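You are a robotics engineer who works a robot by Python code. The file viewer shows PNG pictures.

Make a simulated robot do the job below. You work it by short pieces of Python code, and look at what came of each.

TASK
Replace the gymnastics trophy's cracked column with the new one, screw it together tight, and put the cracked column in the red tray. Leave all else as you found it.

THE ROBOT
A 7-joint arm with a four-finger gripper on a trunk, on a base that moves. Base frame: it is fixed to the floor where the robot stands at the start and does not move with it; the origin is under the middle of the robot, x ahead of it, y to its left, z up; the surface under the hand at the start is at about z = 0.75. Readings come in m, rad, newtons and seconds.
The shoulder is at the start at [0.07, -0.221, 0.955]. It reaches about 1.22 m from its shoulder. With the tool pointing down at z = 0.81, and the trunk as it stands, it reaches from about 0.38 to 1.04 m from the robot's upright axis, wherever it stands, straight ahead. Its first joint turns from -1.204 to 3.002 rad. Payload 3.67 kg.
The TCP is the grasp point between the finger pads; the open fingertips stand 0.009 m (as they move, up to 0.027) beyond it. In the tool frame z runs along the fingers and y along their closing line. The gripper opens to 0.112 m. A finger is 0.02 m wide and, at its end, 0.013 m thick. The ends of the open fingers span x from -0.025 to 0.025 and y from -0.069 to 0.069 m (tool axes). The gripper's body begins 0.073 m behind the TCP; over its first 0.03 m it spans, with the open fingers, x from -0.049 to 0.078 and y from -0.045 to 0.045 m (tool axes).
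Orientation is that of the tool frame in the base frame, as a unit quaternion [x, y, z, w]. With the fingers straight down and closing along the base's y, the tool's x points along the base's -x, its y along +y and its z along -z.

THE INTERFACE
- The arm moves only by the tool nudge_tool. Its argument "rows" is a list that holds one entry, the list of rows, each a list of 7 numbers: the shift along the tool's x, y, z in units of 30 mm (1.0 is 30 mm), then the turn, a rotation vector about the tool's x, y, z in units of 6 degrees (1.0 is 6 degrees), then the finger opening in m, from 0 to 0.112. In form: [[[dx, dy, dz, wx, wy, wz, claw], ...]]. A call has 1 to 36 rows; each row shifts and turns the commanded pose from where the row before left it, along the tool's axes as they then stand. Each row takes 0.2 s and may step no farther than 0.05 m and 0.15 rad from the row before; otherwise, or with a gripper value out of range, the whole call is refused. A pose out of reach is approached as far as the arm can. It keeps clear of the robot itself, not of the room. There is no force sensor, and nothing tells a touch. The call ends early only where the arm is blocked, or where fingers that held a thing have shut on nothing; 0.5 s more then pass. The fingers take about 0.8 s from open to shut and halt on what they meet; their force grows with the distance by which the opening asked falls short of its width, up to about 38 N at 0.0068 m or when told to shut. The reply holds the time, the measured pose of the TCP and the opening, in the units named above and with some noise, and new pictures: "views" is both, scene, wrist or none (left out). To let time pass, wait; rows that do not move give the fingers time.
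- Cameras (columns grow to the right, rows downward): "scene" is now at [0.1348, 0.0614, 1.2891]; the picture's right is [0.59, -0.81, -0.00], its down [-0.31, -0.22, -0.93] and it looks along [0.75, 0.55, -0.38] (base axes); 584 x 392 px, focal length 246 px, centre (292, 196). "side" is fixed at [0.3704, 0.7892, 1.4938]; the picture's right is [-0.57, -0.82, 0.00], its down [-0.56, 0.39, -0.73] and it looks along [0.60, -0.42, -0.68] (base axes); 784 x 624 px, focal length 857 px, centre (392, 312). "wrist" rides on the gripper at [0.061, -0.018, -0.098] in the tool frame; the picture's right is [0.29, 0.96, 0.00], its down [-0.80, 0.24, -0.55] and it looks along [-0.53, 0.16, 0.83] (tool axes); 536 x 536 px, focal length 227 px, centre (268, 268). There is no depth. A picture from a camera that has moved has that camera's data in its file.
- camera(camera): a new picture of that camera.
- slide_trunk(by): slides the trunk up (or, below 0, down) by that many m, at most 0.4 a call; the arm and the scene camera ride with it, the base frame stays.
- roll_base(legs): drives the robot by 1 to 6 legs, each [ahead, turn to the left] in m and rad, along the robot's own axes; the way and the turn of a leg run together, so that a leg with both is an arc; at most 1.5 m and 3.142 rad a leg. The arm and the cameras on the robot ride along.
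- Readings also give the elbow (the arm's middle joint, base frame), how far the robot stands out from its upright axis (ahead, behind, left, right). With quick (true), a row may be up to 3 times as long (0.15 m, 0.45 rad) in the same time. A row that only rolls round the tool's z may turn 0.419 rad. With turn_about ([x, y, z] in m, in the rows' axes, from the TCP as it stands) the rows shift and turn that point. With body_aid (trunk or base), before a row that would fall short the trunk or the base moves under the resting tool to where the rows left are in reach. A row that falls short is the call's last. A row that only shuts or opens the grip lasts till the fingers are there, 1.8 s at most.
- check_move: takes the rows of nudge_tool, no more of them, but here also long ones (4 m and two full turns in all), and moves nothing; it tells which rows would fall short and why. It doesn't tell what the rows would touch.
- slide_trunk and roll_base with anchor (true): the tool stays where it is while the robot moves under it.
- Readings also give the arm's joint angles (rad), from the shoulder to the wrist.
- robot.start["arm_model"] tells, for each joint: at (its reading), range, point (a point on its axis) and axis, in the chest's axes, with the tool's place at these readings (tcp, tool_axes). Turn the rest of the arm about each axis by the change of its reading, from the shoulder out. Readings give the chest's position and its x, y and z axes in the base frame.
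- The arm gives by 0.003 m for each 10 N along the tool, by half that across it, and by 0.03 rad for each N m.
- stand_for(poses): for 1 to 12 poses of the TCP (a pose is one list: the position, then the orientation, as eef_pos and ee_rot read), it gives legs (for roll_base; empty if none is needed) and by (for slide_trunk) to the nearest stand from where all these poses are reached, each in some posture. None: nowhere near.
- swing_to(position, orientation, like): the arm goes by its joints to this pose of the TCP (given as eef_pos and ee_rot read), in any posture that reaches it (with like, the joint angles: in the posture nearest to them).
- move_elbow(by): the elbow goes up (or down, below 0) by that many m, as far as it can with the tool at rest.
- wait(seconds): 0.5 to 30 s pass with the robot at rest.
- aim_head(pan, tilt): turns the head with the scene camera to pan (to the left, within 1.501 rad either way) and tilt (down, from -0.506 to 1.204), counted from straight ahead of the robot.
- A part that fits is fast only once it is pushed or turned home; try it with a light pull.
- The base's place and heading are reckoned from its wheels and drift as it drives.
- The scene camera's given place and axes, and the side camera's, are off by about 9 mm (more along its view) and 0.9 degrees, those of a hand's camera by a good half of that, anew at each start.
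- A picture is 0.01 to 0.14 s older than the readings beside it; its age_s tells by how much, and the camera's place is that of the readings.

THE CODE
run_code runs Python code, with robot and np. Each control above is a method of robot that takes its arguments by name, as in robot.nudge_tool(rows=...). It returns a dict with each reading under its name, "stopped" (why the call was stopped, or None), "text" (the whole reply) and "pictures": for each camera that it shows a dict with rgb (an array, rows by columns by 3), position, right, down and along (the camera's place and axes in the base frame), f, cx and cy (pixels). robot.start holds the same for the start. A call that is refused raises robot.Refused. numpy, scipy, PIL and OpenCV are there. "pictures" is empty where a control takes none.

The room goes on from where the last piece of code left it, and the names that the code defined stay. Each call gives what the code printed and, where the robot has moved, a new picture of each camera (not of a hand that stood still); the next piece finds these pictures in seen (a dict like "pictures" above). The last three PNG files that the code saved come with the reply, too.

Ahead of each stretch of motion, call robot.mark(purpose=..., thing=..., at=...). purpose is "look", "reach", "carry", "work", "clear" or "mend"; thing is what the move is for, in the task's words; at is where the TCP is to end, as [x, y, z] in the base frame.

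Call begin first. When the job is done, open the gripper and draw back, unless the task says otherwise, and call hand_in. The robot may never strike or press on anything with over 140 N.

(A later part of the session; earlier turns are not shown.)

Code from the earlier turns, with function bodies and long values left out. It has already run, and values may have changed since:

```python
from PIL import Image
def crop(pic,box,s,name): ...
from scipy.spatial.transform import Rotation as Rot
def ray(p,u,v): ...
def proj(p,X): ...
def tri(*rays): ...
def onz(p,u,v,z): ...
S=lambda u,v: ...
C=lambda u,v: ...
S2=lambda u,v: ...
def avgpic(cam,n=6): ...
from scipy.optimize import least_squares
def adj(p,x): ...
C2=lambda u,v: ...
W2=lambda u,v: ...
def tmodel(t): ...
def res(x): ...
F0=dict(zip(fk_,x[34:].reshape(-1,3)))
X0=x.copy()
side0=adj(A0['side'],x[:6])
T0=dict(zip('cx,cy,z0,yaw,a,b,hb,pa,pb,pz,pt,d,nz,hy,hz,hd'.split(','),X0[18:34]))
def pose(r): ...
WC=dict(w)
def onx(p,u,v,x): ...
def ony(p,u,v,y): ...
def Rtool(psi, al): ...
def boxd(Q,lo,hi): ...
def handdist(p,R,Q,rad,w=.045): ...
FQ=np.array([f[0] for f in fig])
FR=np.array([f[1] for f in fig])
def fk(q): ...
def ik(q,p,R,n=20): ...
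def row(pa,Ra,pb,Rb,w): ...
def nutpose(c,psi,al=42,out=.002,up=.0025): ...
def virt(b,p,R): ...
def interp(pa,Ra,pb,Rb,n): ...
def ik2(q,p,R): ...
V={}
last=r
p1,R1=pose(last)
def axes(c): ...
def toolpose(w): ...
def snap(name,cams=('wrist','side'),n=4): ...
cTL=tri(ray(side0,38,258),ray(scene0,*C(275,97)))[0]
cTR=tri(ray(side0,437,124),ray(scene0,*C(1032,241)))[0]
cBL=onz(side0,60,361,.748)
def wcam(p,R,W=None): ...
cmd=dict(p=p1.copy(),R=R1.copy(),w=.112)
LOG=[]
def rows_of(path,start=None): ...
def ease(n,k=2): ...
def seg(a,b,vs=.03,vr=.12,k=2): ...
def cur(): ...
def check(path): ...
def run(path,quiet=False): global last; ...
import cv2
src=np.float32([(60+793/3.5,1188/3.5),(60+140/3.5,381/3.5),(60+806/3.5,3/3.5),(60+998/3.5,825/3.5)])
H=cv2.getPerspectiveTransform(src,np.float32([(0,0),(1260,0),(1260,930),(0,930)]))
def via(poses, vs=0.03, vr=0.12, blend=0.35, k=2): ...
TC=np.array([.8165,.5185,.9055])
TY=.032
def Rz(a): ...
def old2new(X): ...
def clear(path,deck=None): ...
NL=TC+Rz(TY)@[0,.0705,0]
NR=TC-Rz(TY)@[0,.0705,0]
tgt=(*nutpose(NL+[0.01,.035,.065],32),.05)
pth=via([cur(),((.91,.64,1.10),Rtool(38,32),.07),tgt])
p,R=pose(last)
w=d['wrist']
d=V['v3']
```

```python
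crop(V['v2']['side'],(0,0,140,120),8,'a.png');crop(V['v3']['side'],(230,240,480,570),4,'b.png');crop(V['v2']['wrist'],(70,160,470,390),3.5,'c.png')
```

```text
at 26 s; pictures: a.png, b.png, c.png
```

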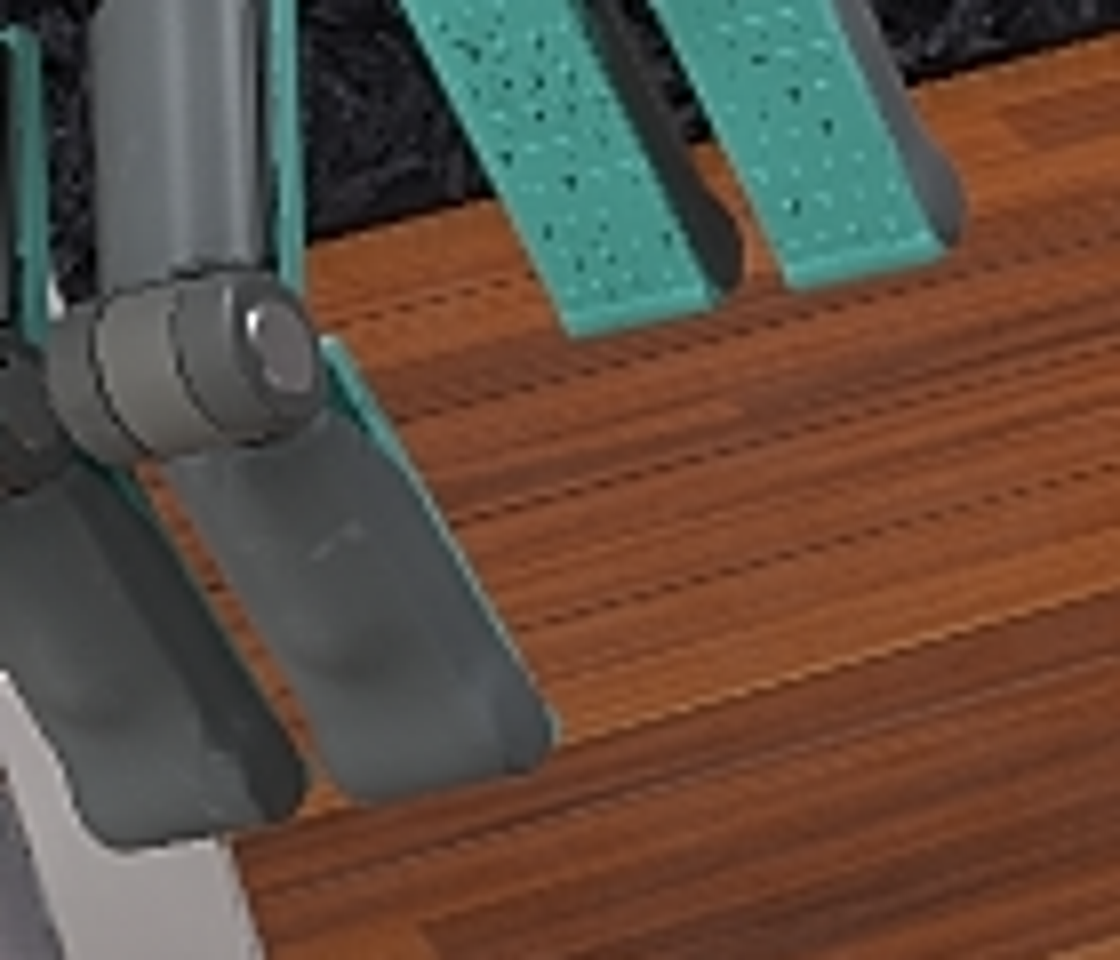

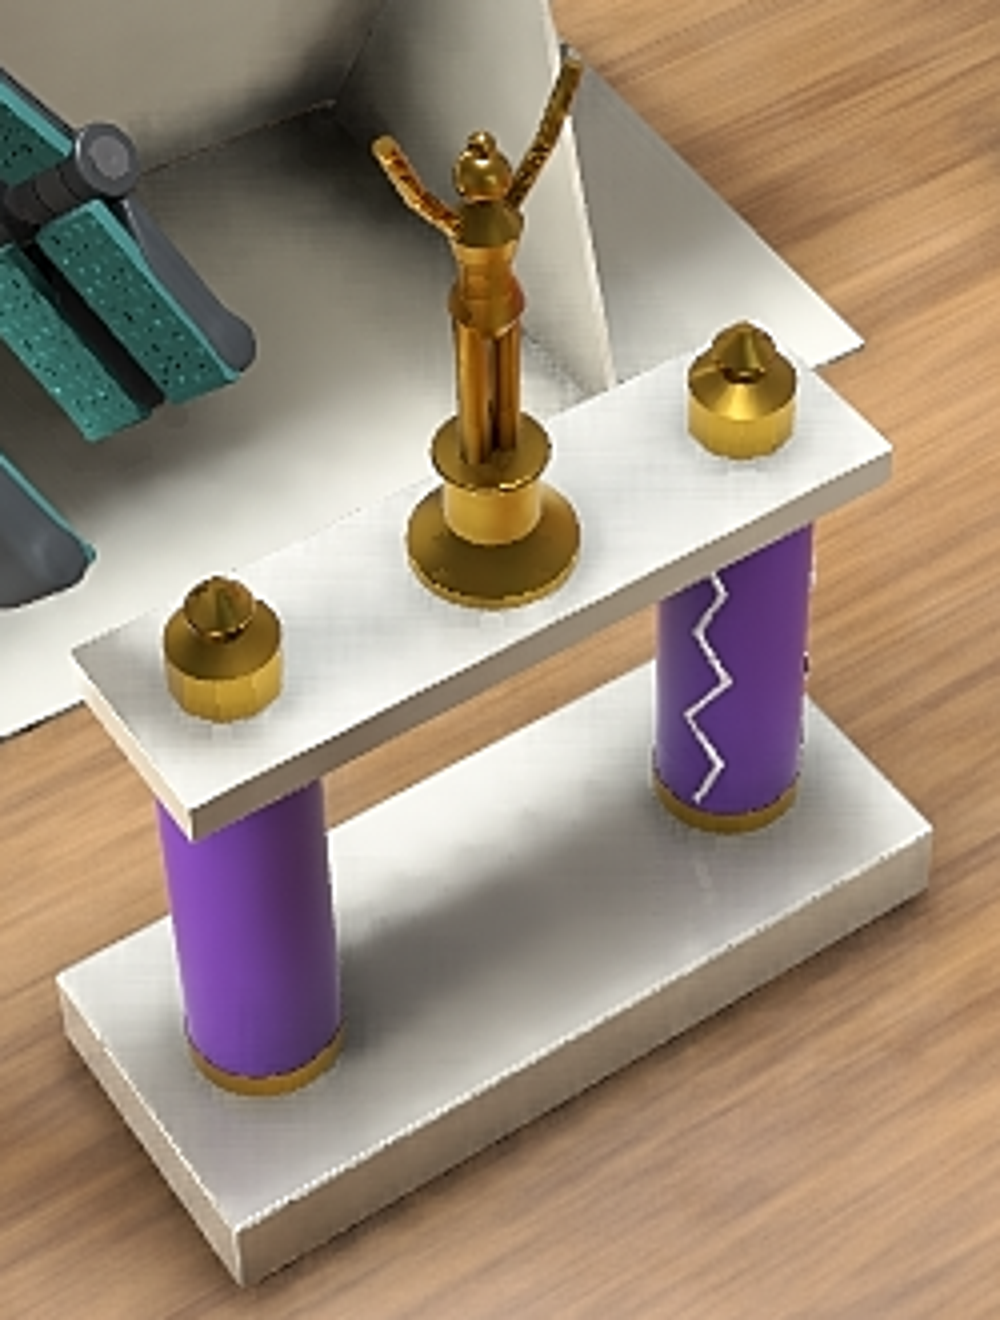

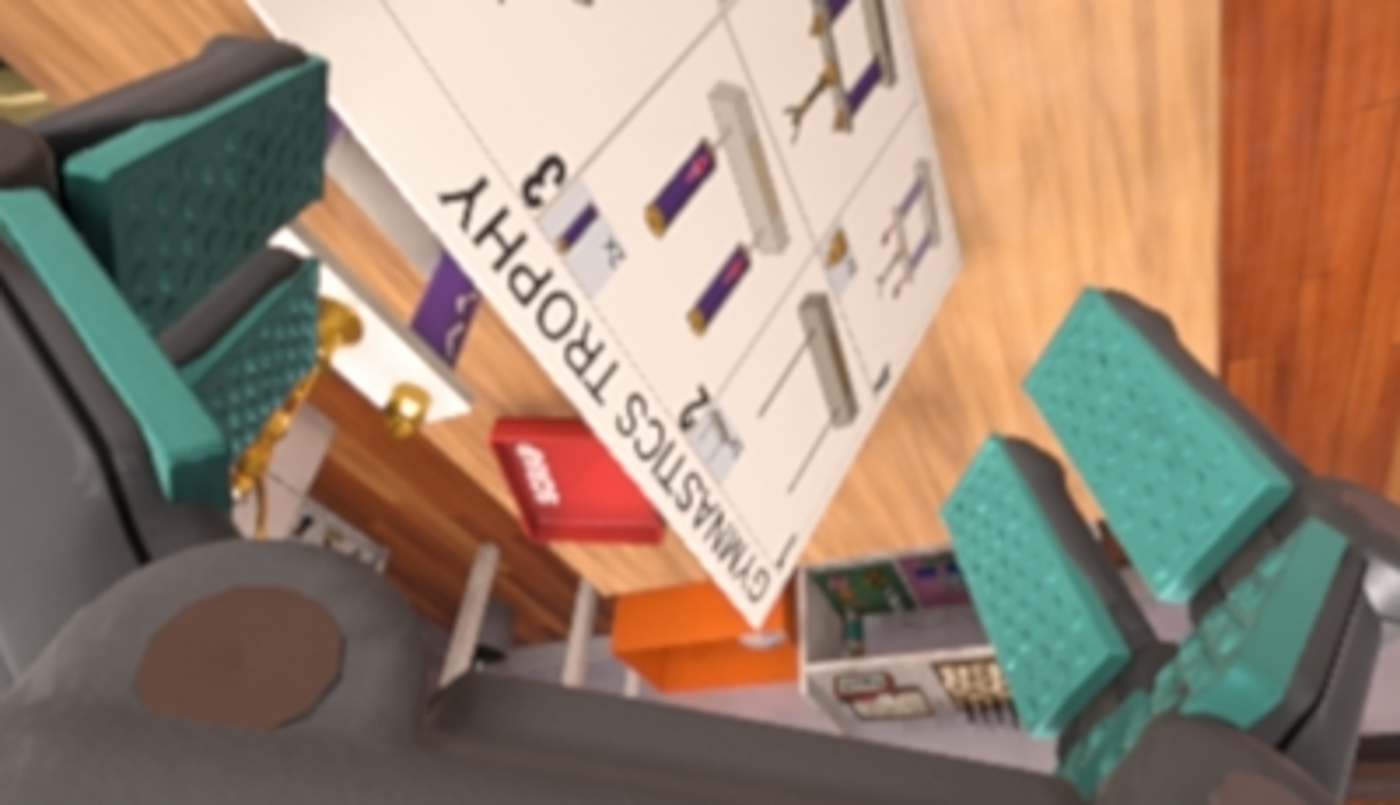

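```python
def cv(o,s,D): return {k:(o[0]+u/s,o[1]+v/s) for k,(u,v) in D.items()}
OBS={}  # (view,cam) -> {name:uv}
OBS['v1','wrist']=cv((0,20),6,dict(plFR=(216,76),plBR=(196,293),plFL=(920,562),plBL=(858,722),baseFRtop=(518,111),baseFLtop=(1100,535),baseBLtop=(1010,748),foot=(155,411),handR=(68,304),handL=(308,460)))
OBS['v1','wrist'].update(tabFL=(283.5,91),footL=(190,196))
OBS['v2','wrist']=cv((70,160),3.5,{'Rt0':(1088,286),'Rt1':(1022,385),'Rt2':(993,434),'Rt3':(941,514),'Rb0':(1266,487),'Rb1':(1162,595),'Rb2':(1110,655),'Rb3':(1032,735),'Lt0':(326,56),'Lt1':(323,195),'Lt2':(318,260),'Lb0':(100,175),'plBR':(471,409)})
OBS['v2','wrist'].update(cv((60,0),3.5,dict(cTR=(793,1188),cTL=(140,381),cBL=(806,3))))
OBS['v3','wrist']=cv((185,170),6,{'Rt0':(818,262),'Rt1':(740,437),'Rt2':(702,520),'Rt3':(641,660),'Rb0':(968,505),'Rb1':(846,710),'Rb2':(795,815),'Rb3':(701,965),'Lt0':(294,108),'Lt2':(231,395),'Lb0':(180,290),'Lb1':(140,540),'Lb2':(118,652),'Lb3':(86,832)})
OBS['v3','wrist'].update(cv((260,90),6,dict(plBL=(430,138),plBLb=(440,44),plFL=(67,370),plFLb=(84,300),plBR=(984,879),plBRb=(986,832),plFR=(692,926),nutL=(317,604),nutR=(767,1000))))
OBS['v3','wrist'].update(cv((0,0),2.3,dict(baseFLtop=(641,95),baseBRtop=(1022,321),baseFLbot=(650,57))))
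OBS['v3','side']=cv((160,260),7,{'Rt3':(900,522),'Rt2':(790,563),'Rt1':(752,585),'Rt0':(645,632),'Rb3':(648,222),'Rb2':(553,272),'Rb1':(505,297),'Rb0':(406,348),'Lt3':(657,828),'Lb3':(376,533)})
OBS['v3','side'].update(cv((230,240),4,dict(plBL=(72,652),plFL=(190,810),plFLb=(194,842),plFR=(891,446),plFRb=(890,477),baseBLtop=(57,977),baseFLtop=(237,1232),baseFRtop=(932,827),baseFLbot=(243,1287),baseFRbot=(928,885),handL=(382,147),handR=(572,66),head=(480,135))))
OBS['v3','side'].update(nutL=(260+385/16,372+222/16),nutR=(388+450/16,308+218/16),cTL=(38,258),cTR=(437,124),cBL=(60,361),foot=(445.8,326.2),footL=(118.5,475))
OBS['v2','side']=cv((0,0),8,{'Rt0':(570,335),'Rt1':(716,303),'Rt2':(788,288),'Rt3':(940,255),'Lt3':(560,732),'Lb3':(334,337)})
WC['position']=np.array([.061,-.018,-.098])
V['v1']['cmd']=dict(p=p1,R=R1,w=.112)
def ztip(w): return .027-(.058-np.sqrt(.058**2-(w/2-.014)**2))
def padpt(k,w,g):
    xo,xi,Lp,dz,dy,dzo=g
    return np.array([[xo,xi,-xi,-xo][int(k[2])],(w/2+dy)*(1 if k[0]=='R' else -1),ztip(w)+(dzo if w>.1 else dz)-(Lp if k[1]=='b' else 0)])
ispad=lambda k:len(k)==3 and k[0] in 'LR' and k[1] in 'tb'
def tmodel2(t):
    M=tmodel(t)
    for k in ['plBL','plBR']: M[k+'b']=M[k]-[0,0,t[10]]
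    return M
side1=dict(side0);side1['position']=old2new(side0['position'])
for k in ['right','down','along']: side1[k]=Rz(TY-.004)@side0[k]
FP0=dict(cTL=old2new(cTL),cTR=old2new(cTR),cBL=old2new(cBL),foot=old2new(F0['t2']),footL=old2new([.97,.71,.748]),tabFL=old2new([.61,.79,.747]))
def BA(views,show=True):
    fn=list(FP0)
    def unpack(x):
        W=adj(WC,x[:6]);Sd=adj(side1,x[6:12]);t=x[12:28];g=x[28:34];F=dict(zip(fn,x[34:34+3*len(fn)].reshape(-1,3)));dv=x[34+3*len(fn):].reshape(-1,6)
        PV={}
        for v,e in zip(views,dv):
            p,R=pose(V[v]['r']);p=(p+V[v]['cmd']['p']*2+toolpose(V[v]['wrist'])[0])/4
            PV[v]=(p+e[:3],Rot.from_rotvec(e[3:]).as_matrix()@R)
        return W,Sd,t,g,F,dv,PV
    def res(x,lab=None):
        W,Sd,t,g,F,dv,PV=unpack(x);M=tmodel2(t);M.update(F)
        r=list(x[:3]/.004)+list(x[3:6]/.006)+list(x[6:9]/.012)+list(x[9:12]/.012)+list((dv/[.0008,.0008,.0008,.002,.002,.002]).ravel())
        r+=list((g-[.025,.005,.045,0,0,0])/[.001,.001,.003,.0007,.0005,.0007])+[(F[k][2]-t[2]-.0007)/.001 for k in ['cBL','foot','footL','tabFL']]
        for (v,c),D in OBS.items():
            if v not in views: continue
            p,R=PV[v];cam=Sd if c=='side' else wcam(p,R,W)
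            for k,uv in D.items():
                X=p+R@padpt(k,V[v]['r']['gripper_width'],g) if ispad(k) else M[k]
                e=proj(cam,X)-uv;r+=list(e/(.8 if ispad(k) or k in F else .5))
                if lab is not None and np.abs(e).max()>1.0: lab.append((v,c,k,e.round(1).tolist()))
        return np.array(r)
    t=X0[18:34].copy();t[:2]=TC[:2];t[3]=TY
    x0=np.r_[np.zeros(12),t,[.025,.005,.045,0,0,0],np.concatenate([FP0[k] for k in fn]),np.zeros(6*len(views))]
    s=least_squares(res,x0,loss='soft_l1',x_scale=.001);lab=[];res(s.x,lab);o=unpack(s.x)
    if show:
        print('cost',s.cost,len(s.fun),lab);print('wrist',s.x[:6],'side',s.x[6:12]);print({k:float(round(a,4)) for k,a in zip(T0,o[2])});print('pad',o[3])
        for v in views: print(v,'true-cmd',((o[6][v][0]-V[v]['cmd']['p'])*1e3).round(1),(Rot.from_matrix(o[6][v][1]@V[v]['cmd']['R'].T).as_rotvec()*1e3).round(1))
    return o
Wc,Sd,tt,gp,FF,dv,PV=BA(['v1','v2','v3'])
```

```text
cost 56.5494883049641 220 [('v1', 'wrist', 'plFL', [-1.3, -0.2]), ('v2', 'wrist', 'Rt1', [1.2, -0.0]), ('v2', 'wrist', 'Rb0', [0.5, -1.4]), ('v2', 'wrist', 'Rb1', [-0.9, 1.1]), ('v2', 'wrist', 'Lt0', [-1.5, 0.4]), ('v2', 'wrist', 'Lt1', [-2.2, -0.7]), ('v2', 'wrist', 'Lt2', [-1.5, -0.6]), ('v2', 'wrist', 'Lb0', [2.3, 0.7]), ('v3', 'wrist', 'Rt0', [1.5, 0.8]), ('v3', 'wrist', 'Rt1', [1.6, -0.0]), ('v3', 'wrist', 'Rt2', [1.5, 0.2]), ('v3', 'wrist', 'Rt3', [1.3, -0.4]), ('v3', 'wrist', 'Rb0', [-1.4, -0.2]), ('v3', 'wrist', 'Rb2', [-1.7, -0.5]), ('v3', 'wrist', 'Lt0', [-1.5, -1.1]), ('v3', 'wrist', 'Lt2', [-1.1, -0.7]), ('v3', 'wrist', 'Lb0', [1.8, -0.1]), ('v3', 'wrist', 'Lb3', [0.3, 1.0]), ('v3', 'wrist', 'plBL', [-0.4, -1.4]), ('v3', 'side', 'Rt2', [2.0, 0.1]), ('v3', 'side', 'Rt0', [1.7, -0.6]), ('v3', 'side', 'Rb1', [-1.4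, 0.4])]
wrist [ 0.      0.0004 -0.0035 -0.0004 -0.0051 -0.0028] side [ 0.0068  0.0002 -0.0022 -0.002   0.     -0.0017]
{'cx': 0.8199, 'cy': 0.5187, 'z0': 0.751, 'yaw': 0.0313, 'a': 0.0445, 'b': 0.1049, 'hb': 0.0239, 'pa': 0.0271, 'pb': 0.0952, 'pz': 0.1576, 'pt': 0.0112, 'd': 0.0703, 'nz': 0.1885, 'hy': 0.023, 'hz': 0.2889, 'hd': 0.281}
pad [ 0.0248  0.0054  0.0458  0.      0.0018 -0.0001]
v1 true-cmd [ 0.3 -0.1  0.3] [ 0.8 -2.   0.2]
v2 true-cmd [-1.9 -0.5  1.1] [-3.   0.8 -1.8]
v3 true-cmd [-0.   0.4 -1.6] [-2.7  3.4 -4.3]
at 26 s; pictures: none, as the robot has not moved
```

```python
TOE=.0012
def padpt(k,w,g):
    xo,xi,Lp,dz,dy,dzo=g
    return np.array([[xo,xi,-xi,-xo][int(k[2])],(w/2+dy+(TOE if k[1]=='b' else 0))*(1 if k[0]=='R' else -1),ztip(w)+(dzo if w>.1 else dz)-(Lp if k[1]=='b' else 0)])
for TOE in (.0012,.0024,.0018): Wc,Sd,tt,gp,FF,dv,PV=BA(['v1','v2','v3'])
def circ(c,r,n=48,R=np.eye(3),a0=0):
    a=a0+np.linspace(0,2*np.pi,n+1);return np.array(c)+np.c_[r*np.cos(a),r*np.sin(a),0*a]@R.T
def rect(c,a,b,R): return np.array(c)+np.array([[a,b,0],[-a,b,0],[-a,-b,0],[a,-b,0],[a,b,0]])@R.T
def overlay(pic,cam,lines,box,s,name,gain=1):
    im=Image.fromarray(np.clip(np.asarray(pic['rgb'])*gain,0,255).astype(np.uint8)).crop(box);im=np.array(im.resize((int(im.width*s),int(im.height*s)),Image.BICUBIC))
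    for L in lines:
        uv=(proj(cam,L)-box[:2])*s-.5;cv2.polylines(im,[np.round(uv*16).astype(np.int32)],False,(0,120,255),1,cv2.LINE_AA,4)
    if name: Image.fromarray(im).save(name)
    return im
def nutlines(c,R=np.eye(3)): return [circ(c,.013,R=R),circ(c+R@[0,0,.014],.013,R=R),circ(c+R@[0,0,.031],.0015,R=R)]
def settro():
    global TC,TY,NL,NR,Z0
    TC=np.array([tt[0],tt[1],tt[2]+tt[9]]);TY=tt[3];NL=TC+Rz(TY)@[0,tt[11],0];NR=TC-Rz(TY)@[0,tt[11],0];Z0=tt[2]
settro();print(NL,NR)
def trolines(): return [rect(TC,tt[7],tt[8],Rz(TY)),rect(TC-[0,0,tt[10]],tt[7],tt[8],Rz(TY)),rect([tt[0],tt[1],tt[2]+tt[6]],tt[4],tt[5],Rz(TY))]
L=trolines()+nutlines(NL)+nutlines(NR)
overlay(V['v3']['wrist'],wcam(*PV['v3'],Wc),L,(260,90,440,270),6,'a.png');overlay(V['v3']['side'],Sd,L,(240,305,460,455),6,'b.png');
```

```text
cost 32.538697978049434 220 [('v1', 'wrist', 'plFL', [-1.4, -0.2]), ('v2', 'wrist', 'Rb0', [1.2, -1.3]), ('v2', 'wrist', 'Rb1', [-0.3, 1.2]), ('v2', 'wrist', 'Lt0', [-0.1, 1.0]), ('v2', 'wrist', 'Lb0', [1.1, 0.2]), ('v3', 'wrist', 'plBL', [-0.4, -1.2]), ('v3', 'side', 'Rt2', [1.3, 0.4]), ('v3', 'side', 'Rt0', [1.0, -0.3])]
wrist [ 0.0001  0.0004 -0.0029 -0.0001 -0.0069 -0.0031] side [ 0.0081 -0.0004 -0.0038 -0.0022 -0.0004 -0.0013]
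{'cx': 0.82, 'cy': 0.5191, 'z0': 0.7522, 'yaw': 0.0316, 'a': 0.0444, 'b': 0.1046, 'hb': 0.0237, 'pa': 0.027, 'pb': 0.095, 'pz': 0.1569, 'pt': 0.0112, 'd': 0.0701, 'nz': 0.1877, 'hy': 0.023, 'hz': 0.2877, 'hd': 0.2799}
pad [ 0.0248  0.0053  0.0451 -0.      0.001  -0.0001]
v1 true-cmd [ 0.3 -0.2  0.2] [ 0.4 -1.   0.2]
v2 true-cmd [-2.1 -0.5  1. ] [-2.5  0.8 -2.2]
v3 true-cmd [ 0.2  0.6 -1.2] [-2.8  2.7 -3.9]
cost 41.16785386762169 220 [('v1', 'wrist', 'plFL', [-1.4, -0.2]), ('v2', 'wrist', 'Rt2', [-1.2, 0.1]), ('v2', 'wrist', 'Rb0', [1.7, -1.3]), ('v2', 'wrist', 'Rb1', [0.2, 1.0]), ('v2', 'wrist', 'Lt0', [1.2, 1.8]), ('v3', 'wrist', 'Lt0', [1.1, 0.1]), ('v3', 'wrist', 'Lt2', [1.1, 0.4]), ('v3', 'wrist', 'Lb1', [-1.2, -0.8]), ('v3', 'wrist', 'Lb2', [-1.1, -0.2]), ('v3', 'wrist', 'Lb3', [-1.2, -0.1]), ('v3', 'wrist', 'plBL', [-0.5, -1.0]), ('v3', 'wrist', 'plBRb', [-0.2, -1.0]), ('v3', 'side', 'Rt1', [-1.6, 0.7]), ('v3', 'side', 'Lt3', [0.3, -1.1]), ('v2', 'side', 'Lt3', [0.0, -1.1])]
wrist [ 0.0004  0.0003 -0.0024 -0.0001 -0.0088 -0.0032] side [ 0.0084 -0.0007 -0.0054 -0.0026 -0.0013 -0.0008]
{'cx': 0.8201, 'cy': 0.5193, 'z0': 0.753, 'yaw': 0.0321, 'a': 0.0443, 'b': 0.1043, 'hb': 0.0236, 'pa': 0.027, 'pb': 0.0948, 'pz': 0.1564, 'pt': 0.0112, 'd': 0.07, 'nz': 0.187, 'hy': 0.023, 'hz': 0.2869, 'hd': 0.279}
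pad [ 0.0248  0.0053  0.0443 -0.0001  0.0003 -0.0001]
v1 true-cmd [ 0.1 -0.3  0.1] [-0.2 -0.2  0.1]
v2 true-cmd [-2.1 -0.5  0.9] [-1.9  0.8 -2.7]
v3 true-cmd [ 0.4  0.8 -1. ] [-3.1  2.3 -3.5]
cost 32.43353197621335 220 [('v1', 'wrist', 'plFL', [-1.4, -0.2]), ('v2', 'wrist', 'Rb0', [1.4, -1.3]), ('v2', 'wrist', 'Rb1', [-0.1, 1.1]), ('v2', 'wrist', 'Lt0', [0.5, 1.4]), ('v3', 'wrist', 'plBL', [-0.4, -1.1]), ('v3', 'side', 'Rt1', [-1.3, 0.7])]
wrist [ 0.0002  0.0004 -0.0026 -0.0001 -0.0079 -0.0031] side [ 0.0084 -0.0005 -0.0048 -0.0025 -0.0009 -0.0011]
{'cx': 0.8201, 'cy': 0.5192, 'z0': 0.7528, 'yaw': 0.0318, 'a': 0.0443, 'b': 0.1044, 'hb': 0.0237, 'pa': 0.027, 'pb': 0.0949, 'pz': 0.1566, 'pt': 0.0112, 'd': 0.07, 'nz': 0.1872, 'hy': 0.023, 'hz': 0.2872, 'hd': 0.2793}
pad [ 0.0247  0.0053  0.0447 -0.0001  0.0007 -0.0001]
v1 true-cmd [ 0.2 -0.2  0.1] [ 0.1 -0.6  0.2]
v2 true-cmd [-2.1 -0.5  0.9] [-2.1  0.8 -2.5]
v3 true-cmd [ 0.3  0.7 -1. ] [-2.9  2.4 -3.7]
[0.8178 0.5892 0.9093] [0.8223 0.4493 0.9093]
at 26 s; pictures: a.png, b.png
```

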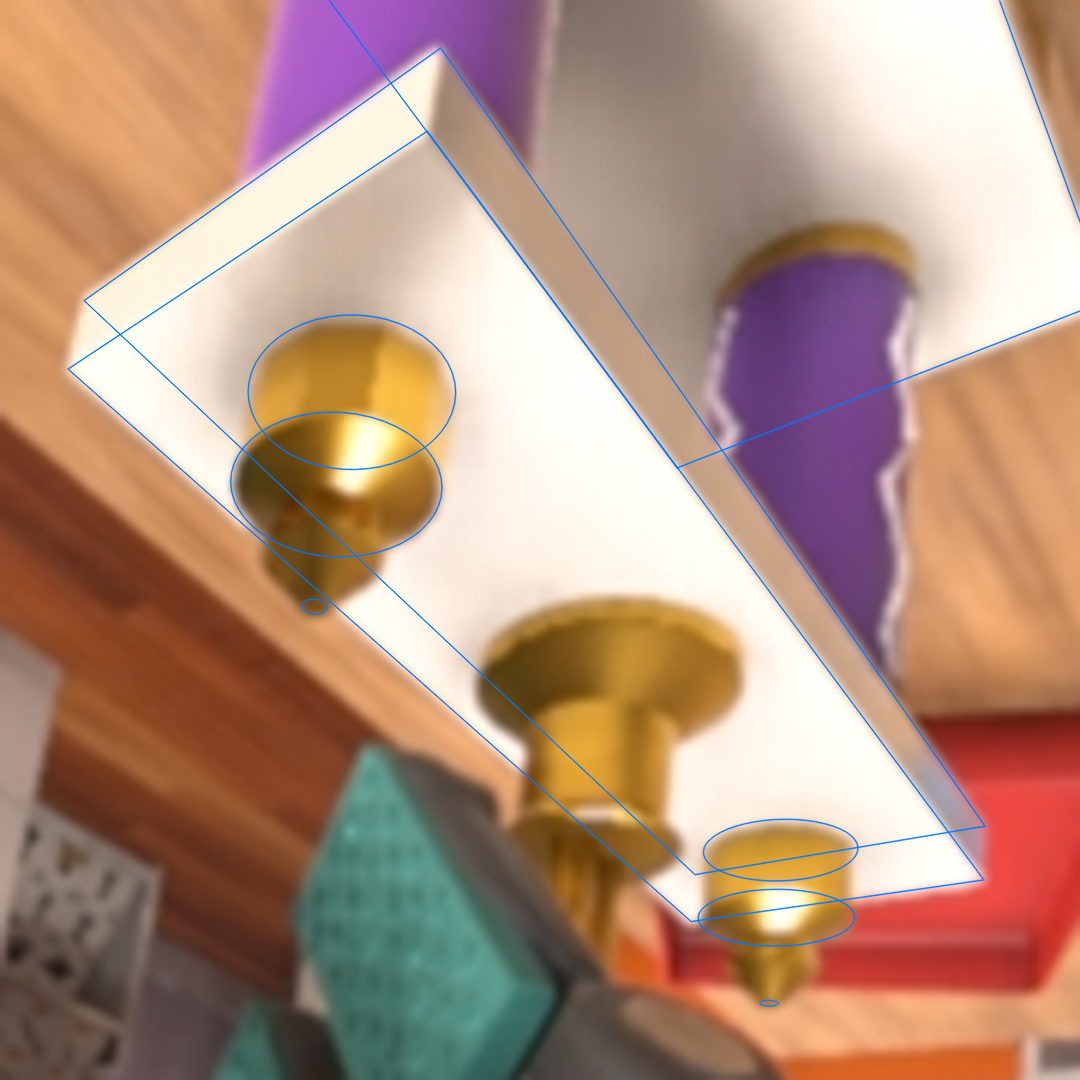

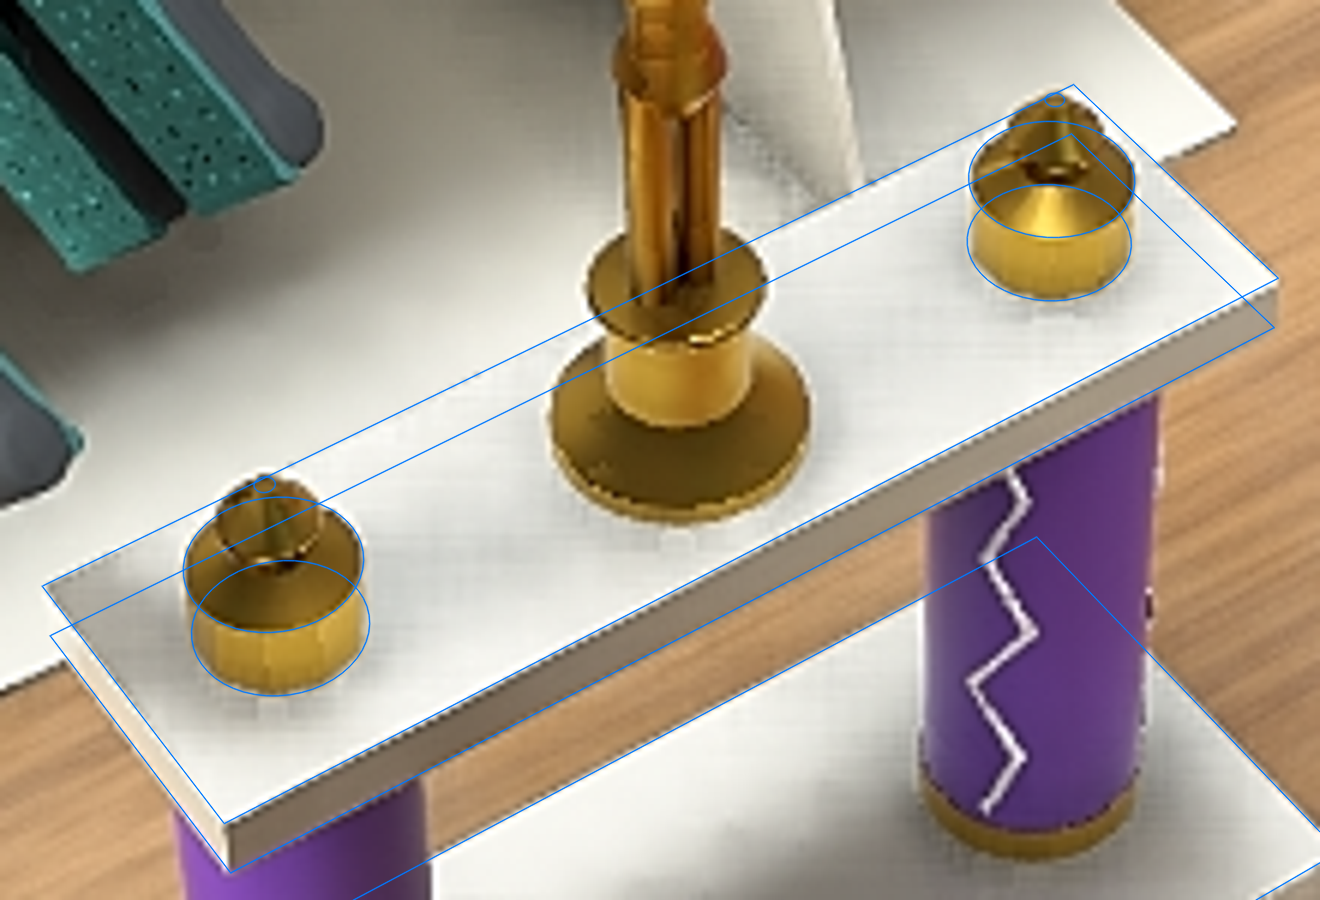

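```python
wc3=wcam(*PV['v3'],Wc)
def az(v): return round(float(np.degrees(np.arctan2(v[1],v[0]))),1),round(float(np.hypot(v[0],v[1])),4)
print([az(onz(wc3,260+u/6,90+v/6,NL[2])-NL) for u,v in [(265,358),(318,326),(383,323),(432,352)]])
print([az(onz(Sd,240+u/6,305+v/6,NL[2])-NL) for u,v in [(220,678),(272,697),(325,685)]])
print([az(onz(Sd,388+u/16,308+v/16,NR[2])-NR) for u,v in [(302,722),(440,752),(570,725)]])
def boxl(lo,hi,p,R):
    (a,b,c),(d,e,f)=lo,hi
    Ls=[[(a,b,c),(d,b,c),(d,e,c),(a,e,c),(a,b,c)],[(a,b,f),(d,b,f),(d,e,f),(a,e,f),(a,b,f)]]+[[(x,y,c),(x,y,f)] for x in (a,d) for y in (b,e)]
    return [np.array(L)@R.T+p for L in Ls]
HB=[((-.032,-.046,-.142),(.032,.046,-.071)),((-.05,-.022,-.137),(-.03,.022,-.083)),((.03,-.04,-.125),(.08,.003,-.088))]
overlay(V['v3']['side'],Sd,sum([boxl(lo,hi,*PV['v3']) for lo,hi in HB],[])+[circ(PV['v3'][0]+PV['v3'][1]@[0,0,z],r,R=PV['v3'][1]) for z,r in [(-.15,.038),(-.18,.046)]],(0,100,310,410),3.5,'a.png')
def handdist(p,R,Q,rad,w=.045):
    q=(Q-p)@R;rr=np.hypot(q[:,0],q[:,1])
    cyl=lambda r,z0,z1:np.hypot(np.maximum(rr-r,0),np.maximum(np.maximum(z0-q[:,2],q[:,2]-z1),0))
    ds=[boxd(q,lo,hi) for lo,hi in HB]+[cyl(.038,-.17,-.14),cyl(.055,-.28,-.17)]
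    for s in (1,-1):
        qq=q*[1,s,1];ds+=[boxd(qq,(-.027,w/2,-.073),(.027,w/2+.022,-.012)),boxd(qq,(-.025,w/2,-.02),(.025,w/2+.015,.027))]
    return (np.min(ds,0)-rad).min()
for al in (30,35,40,45): print(al,[float(clear([(*nutpose(NL,a,al),.04)])[0]) for a in (0,20,35,60,90,120,140,160,180,190,200,210,220)])
```

```text
[(114.6, 0.0123), (74.8, 0.012), (38.4, 0.0124), (3.7, 0.0123)]
[(107.4, 0.0125), (146.3, 0.0132), (-179.2, 0.0132)]
[(110.1, 0.013), (148.2, 0.0128), (-176.0, 0.0133)]
30 [0.002, 0.0142, 0.0106, 0.0053, 0.0208, 0.0075, 0.005, 0.0136, 0.0036, -0.0004, -0.003, -0.003, -0.003]
35 [0.0085, 0.0149, 0.0109, 0.0082, 0.0231, 0.0103, 0.0065, 0.0145, 0.0115, 0.0039, -0.0009, -0.003, -0.003]
40 [0.016, 0.0155, 0.0119, 0.0118, 0.026, 0.0138, 0.0088, 0.0154, 0.016, 0.012, 0.0032, -0.003, -0.003]
45 [0.016, 0.0162, 0.0134, 0.0157, 0.0294, 0.0177, 0.0117, 0.0164, 0.016, 0.0156, 0.0122, 0.0028, -0.003]
at 26 s; pictures: a.png
```

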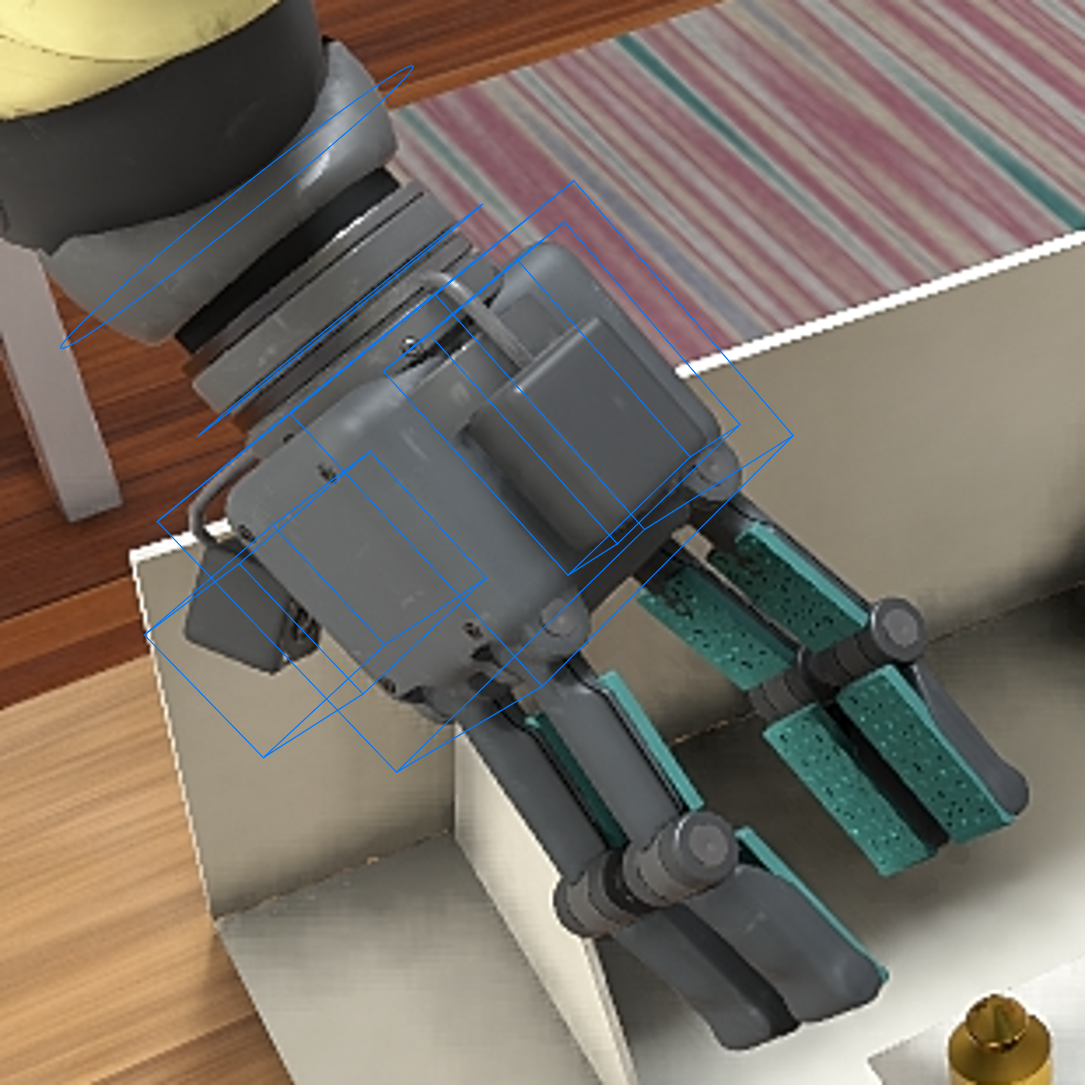

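```python
AL=40
def nutpose(c,psi,al=None,out=.002,up=.003):
    R=Rtool(psi,al or AL);o=np.array([np.cos(np.radians(psi)),np.sin(np.radians(psi)),0])
    return np.array(c)+out*o+[0,0,up]-R@[.025,0,.027],R
def nutclear(path,c):
    Q=np.array([c+[0,0,z] for z in (.008,.014,.024,.030)]);return round(min(handdist(p,R,Q,np.array([.0125,.0125,.008,.002]),w) for p,R,w in path),4)
pth=via([cur(),(*nutpose(NL+[.003,.003,.036],38),.044),(*nutpose(NL+[0,0,.001],38),.04)],vs=.012)
print(clear(pth),nutclear(pth,NL),len(pth));assert clear(pth)[0]>.006 and nutclear(pth,NL)>.005
robot.mark(purpose='reach',thing='left finial nut of the trophy',at=list(pth[-1][0]))
run(pth)
def padlines(p,R,w):
    return [np.array([p+R@padpt(s+k,w,gp) for k in ks]) for s in 'LR' for ks in (['t0','t1','b1','b0','t0'],['t2','t3','b3','b2','t2'])]
def snap(name,cams=('wrist','side'),n=4):
    d={c:avgpic(c,n) for c in cams};d['r']=last;d['cmd']=dict(cmd);V[name]=d
    p,R=pose(last);d['p']=(p+2*cmd['p']+toolpose(d['wrist'])[0])/4;d['R']=R;return d
d=snap('v4');print((toolpose(d['wrist'])[0]-cmd['p'])*1e3)
L=trolines()+nutlines(NL)+nutlines(NR)+padlines(d['p'],d['R'],.04)
overlay(d['wrist'],wcam(d['p'],d['R'],Wc),L,(190,120,370,300),6,'a.png');overlay(d['side'],Sd,L,(215,300,365,450),7,'b.png');
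```

```text
(np.float64(0.0111), np.float64(0.0579)) 0.0075 9
t 28.1 p [0.8173 0.5894 0.9524] err mm [-0.7  0.1  2.3] mrad [-0.  5. -5.] w 0.042 q [ 2.08 -0.32 -0.15  1.62  0.16 -1.17  2.8 ] chest 1.3048
[-0.7371 -0.1407  1.8303]
at 28 s; pictures: scene, wrist, side, a.png, b.png
```

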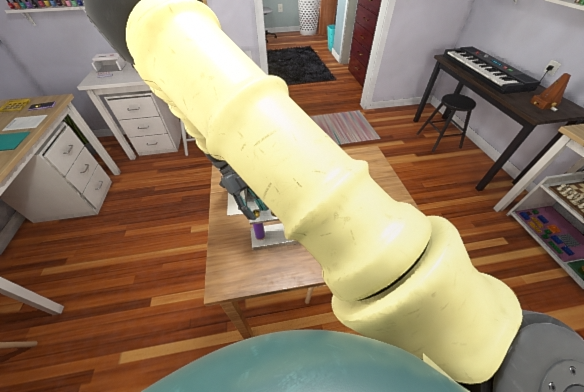

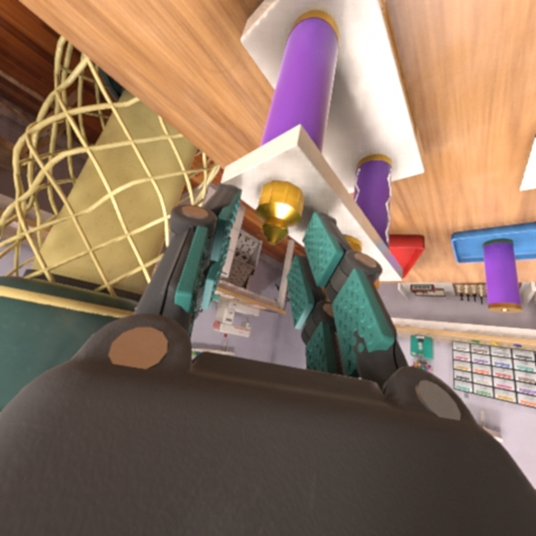

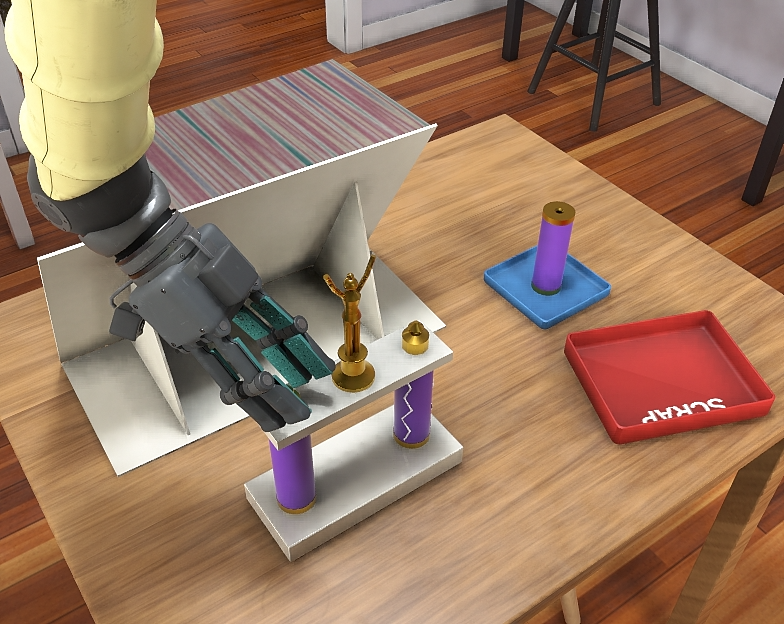

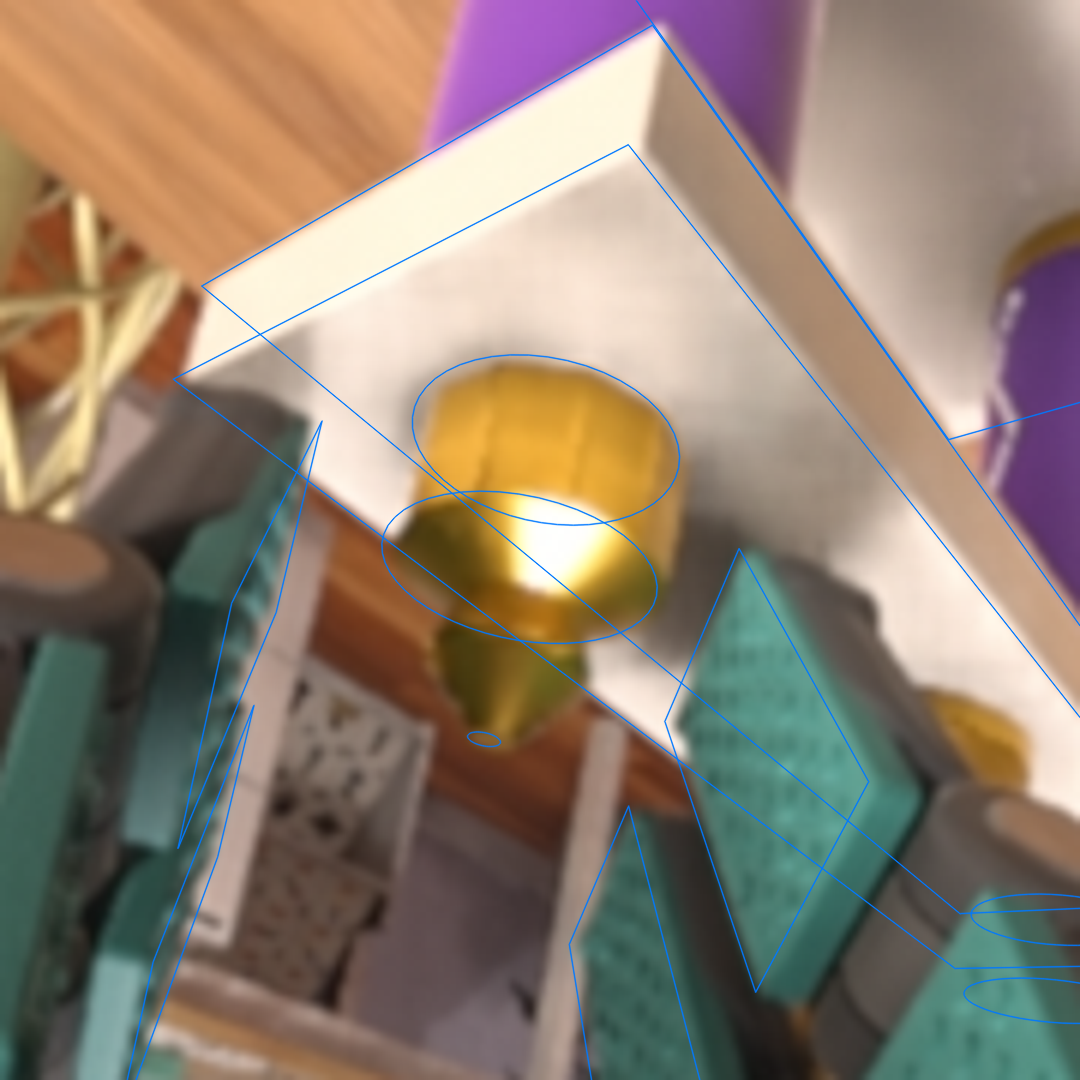

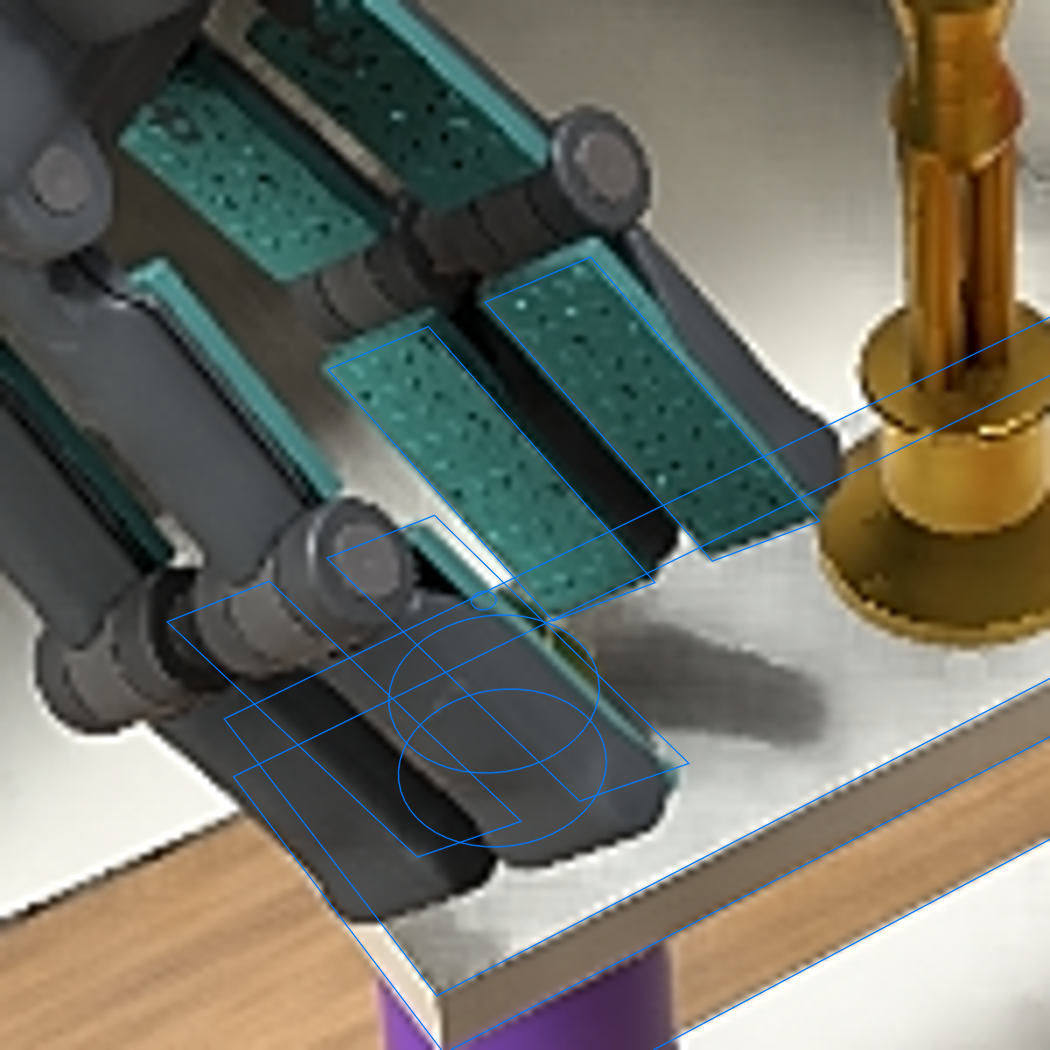

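```python
OBS['v4','wrist']=cv((190,120),6,dict(plBL=(643,150),plBLb=(660,22),plFLb=(208,286),nutL=(498,745),Rt0=(748,547),Rt1=(672,722),Rt2=(638,808),Rt3=(578,945),Lt0=(308,418),Rb1=(770,998),Rb0=(888,790)))
OBS['v4','wrist'].update(plBR=(403.5,276),baseFLtop=(240.5,40.5),baseBRtop=(424,173))
OBS['v4','side']=cv((215,300),7,dict(Rt3=(820,517),Rt2=(714,556),Rt1=(657,578),Rt0=(551,618),Rb0=(324,360),Rb2=(480,293),Rb3=(585,250),Lt3=(680,772)))
TOE=.0015
Wc,Sd,tt,gp,FF,dv,PV=BA(['v1','v2','v3','v4']);settro();print(NL,NR)
p,R=PV['v4'];print('nut base in tool',R.T@(NL-p),'corner height',(p+R@[.025,0,.0266]-NL))
L=trolines()+nutlines(NL)+nutlines(NR)+padlines(p,R,.042)
overlay(d['wrist'],wcam(p,R,Wc),L,(190,20,440,300),4.5,'a.png');
print([robot.camera(camera='wrist')['pictures']['wrist']['position'] for i in range(3)],seen['wrist']['position'])
def fkw(r):
    p,R,_,_=fk(np.array(r['joint angles']));A=np.array(r['chest axes']).T;return A@p+r['chest position'],A@R
for v in ['v1','v2','v3','v4']:
    c=V[v]['cmd'];print(v,'fk',((fkw(V[v]['r'])[0]-c['p'])*1e3).round(1),'eef',((pose(V[v]['r'])[0]-c['p'])*1e3).round(1),'cam',((toolpose(V[v]['wrist'])[0]-c['p'])*1e3).round(1),[(Rot.from_matrix(RR@c['R'].T).as_rotvec()*1e3).round(1) for RR in (fkw(V[v]['r'])[1],pose(V[v]['r'])[1],toolpose(V[v]['wrist'])[1])])
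```

```text
cost 50.14374245826471 270 [('v1', 'wrist', 'plFL', [-1.4, -0.2]), ('v2', 'wrist', 'Rb0', [1.4, -1.2]), ('v2', 'wrist', 'Rb1', [-0.1, 1.2]), ('v2', 'wrist', 'Lt0', [0.2, 1.1]), ('v3', 'wrist', 'plBL', [-0.4, -1.2]), ('v3', 'wrist', 'plBRb', [-0.1, -1.1]), ('v3', 'side', 'Rt2', [1.2, 0.5]), ('v3', 'side', 'Rt1', [-1.0, 0.7]), ('v3', 'side', 'plBL', [-1.0, -0.4]), ('v4', 'wrist', 'Rb0', [-1.0, -0.6]), ('v4', 'wrist', 'plBR', [-0.6, 4.3]), ('v4', 'wrist', 'baseBRtop', [0.1, -1.1])]
wrist [ 0.0002  0.0003 -0.0029 -0.0007 -0.0076 -0.0032] side [ 0.008  -0.0007 -0.0046 -0.0026 -0.0011 -0.0008]
{'cx': 0.8203, 'cy': 0.5188, 'z0': 0.7524, 'yaw': 0.0322, 'a': 0.0443, 'b': 0.1046, 'hb': 0.0238, 'pa': 0.0271, 'pb': 0.095, 'pz': 0.1568, 'pt': 0.0114, 'd': 0.0698, 'nz': 0.1877, 'hy': 0.023, 'hz': 0.2875, 'hd': 0.2796}
pad [ 0.0248  0.0053  0.0451 -0.0001  0.0009 -0.0001]
v1 true-cmd [ 0.3 -0.3  0.2] [-0.4 -1.   0.3]
v2 true-cmd [-2.  -0.6  1. ] [-2.3  0.5 -2.2]
v3 true-cmd [ 0.4  0.4 -1.3] [-2.8  2.2 -3.9]
v4 true-cmd [-0.6  0.4  1.1] [-0.9  4.8 -5.2]
[0.818  0.5886 0.9091] [0.8225 0.4491 0.9091]
nut base in tool [0.027  0.0014 0.0322] corner height [0.0008 0.0023 0.0056]
[array([0.8933, 0.6706, 0.9871]), array([0.8933, 0.6706, 0.9871]), array([0.8933, 0.6706, 0.9871])] [0.8933 0.6706 0.9871]
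v1 fk [-0.5  0.3  0.5] eef [0. 0. 0.] cam [0.8 0.1 0.9] [array([ 0.4, -1.5, -0.9]), array([0., 0., 0.]), array([ 2.5, -2.2, -0.4])]
v2 fk [-3.  -1.6  1.3] eef [-3.3  0.2  1. ] cam [-4.3 -1.3  0.5] [array([-1.9, -0.1, -3.6]), array([-2.3,  0.3, -2.1]), array([-3.6,  2.7, -1.3])]
v3 fk [ 0.3  0.6 -1.5] eef [ 0.4  1.6 -1.5] cam [ 0.  -1.2 -1.1] [array([-2.4,  0.4, -4.5]), array([-3.4,  4.2, -4.3]), array([-4. ,  3.3, -4.7])]
v4 fk [-1.2  0.7  1.2] eef [-0.7  0.1  2.3] cam [-0.7 -0.1  1.8] [array([-1.7,  5.1, -4.2]), array([-0.3,  4.7, -5.2]), array([-1.7,  7.1, -5. ])]
at 28 s; pictures: a.png
```

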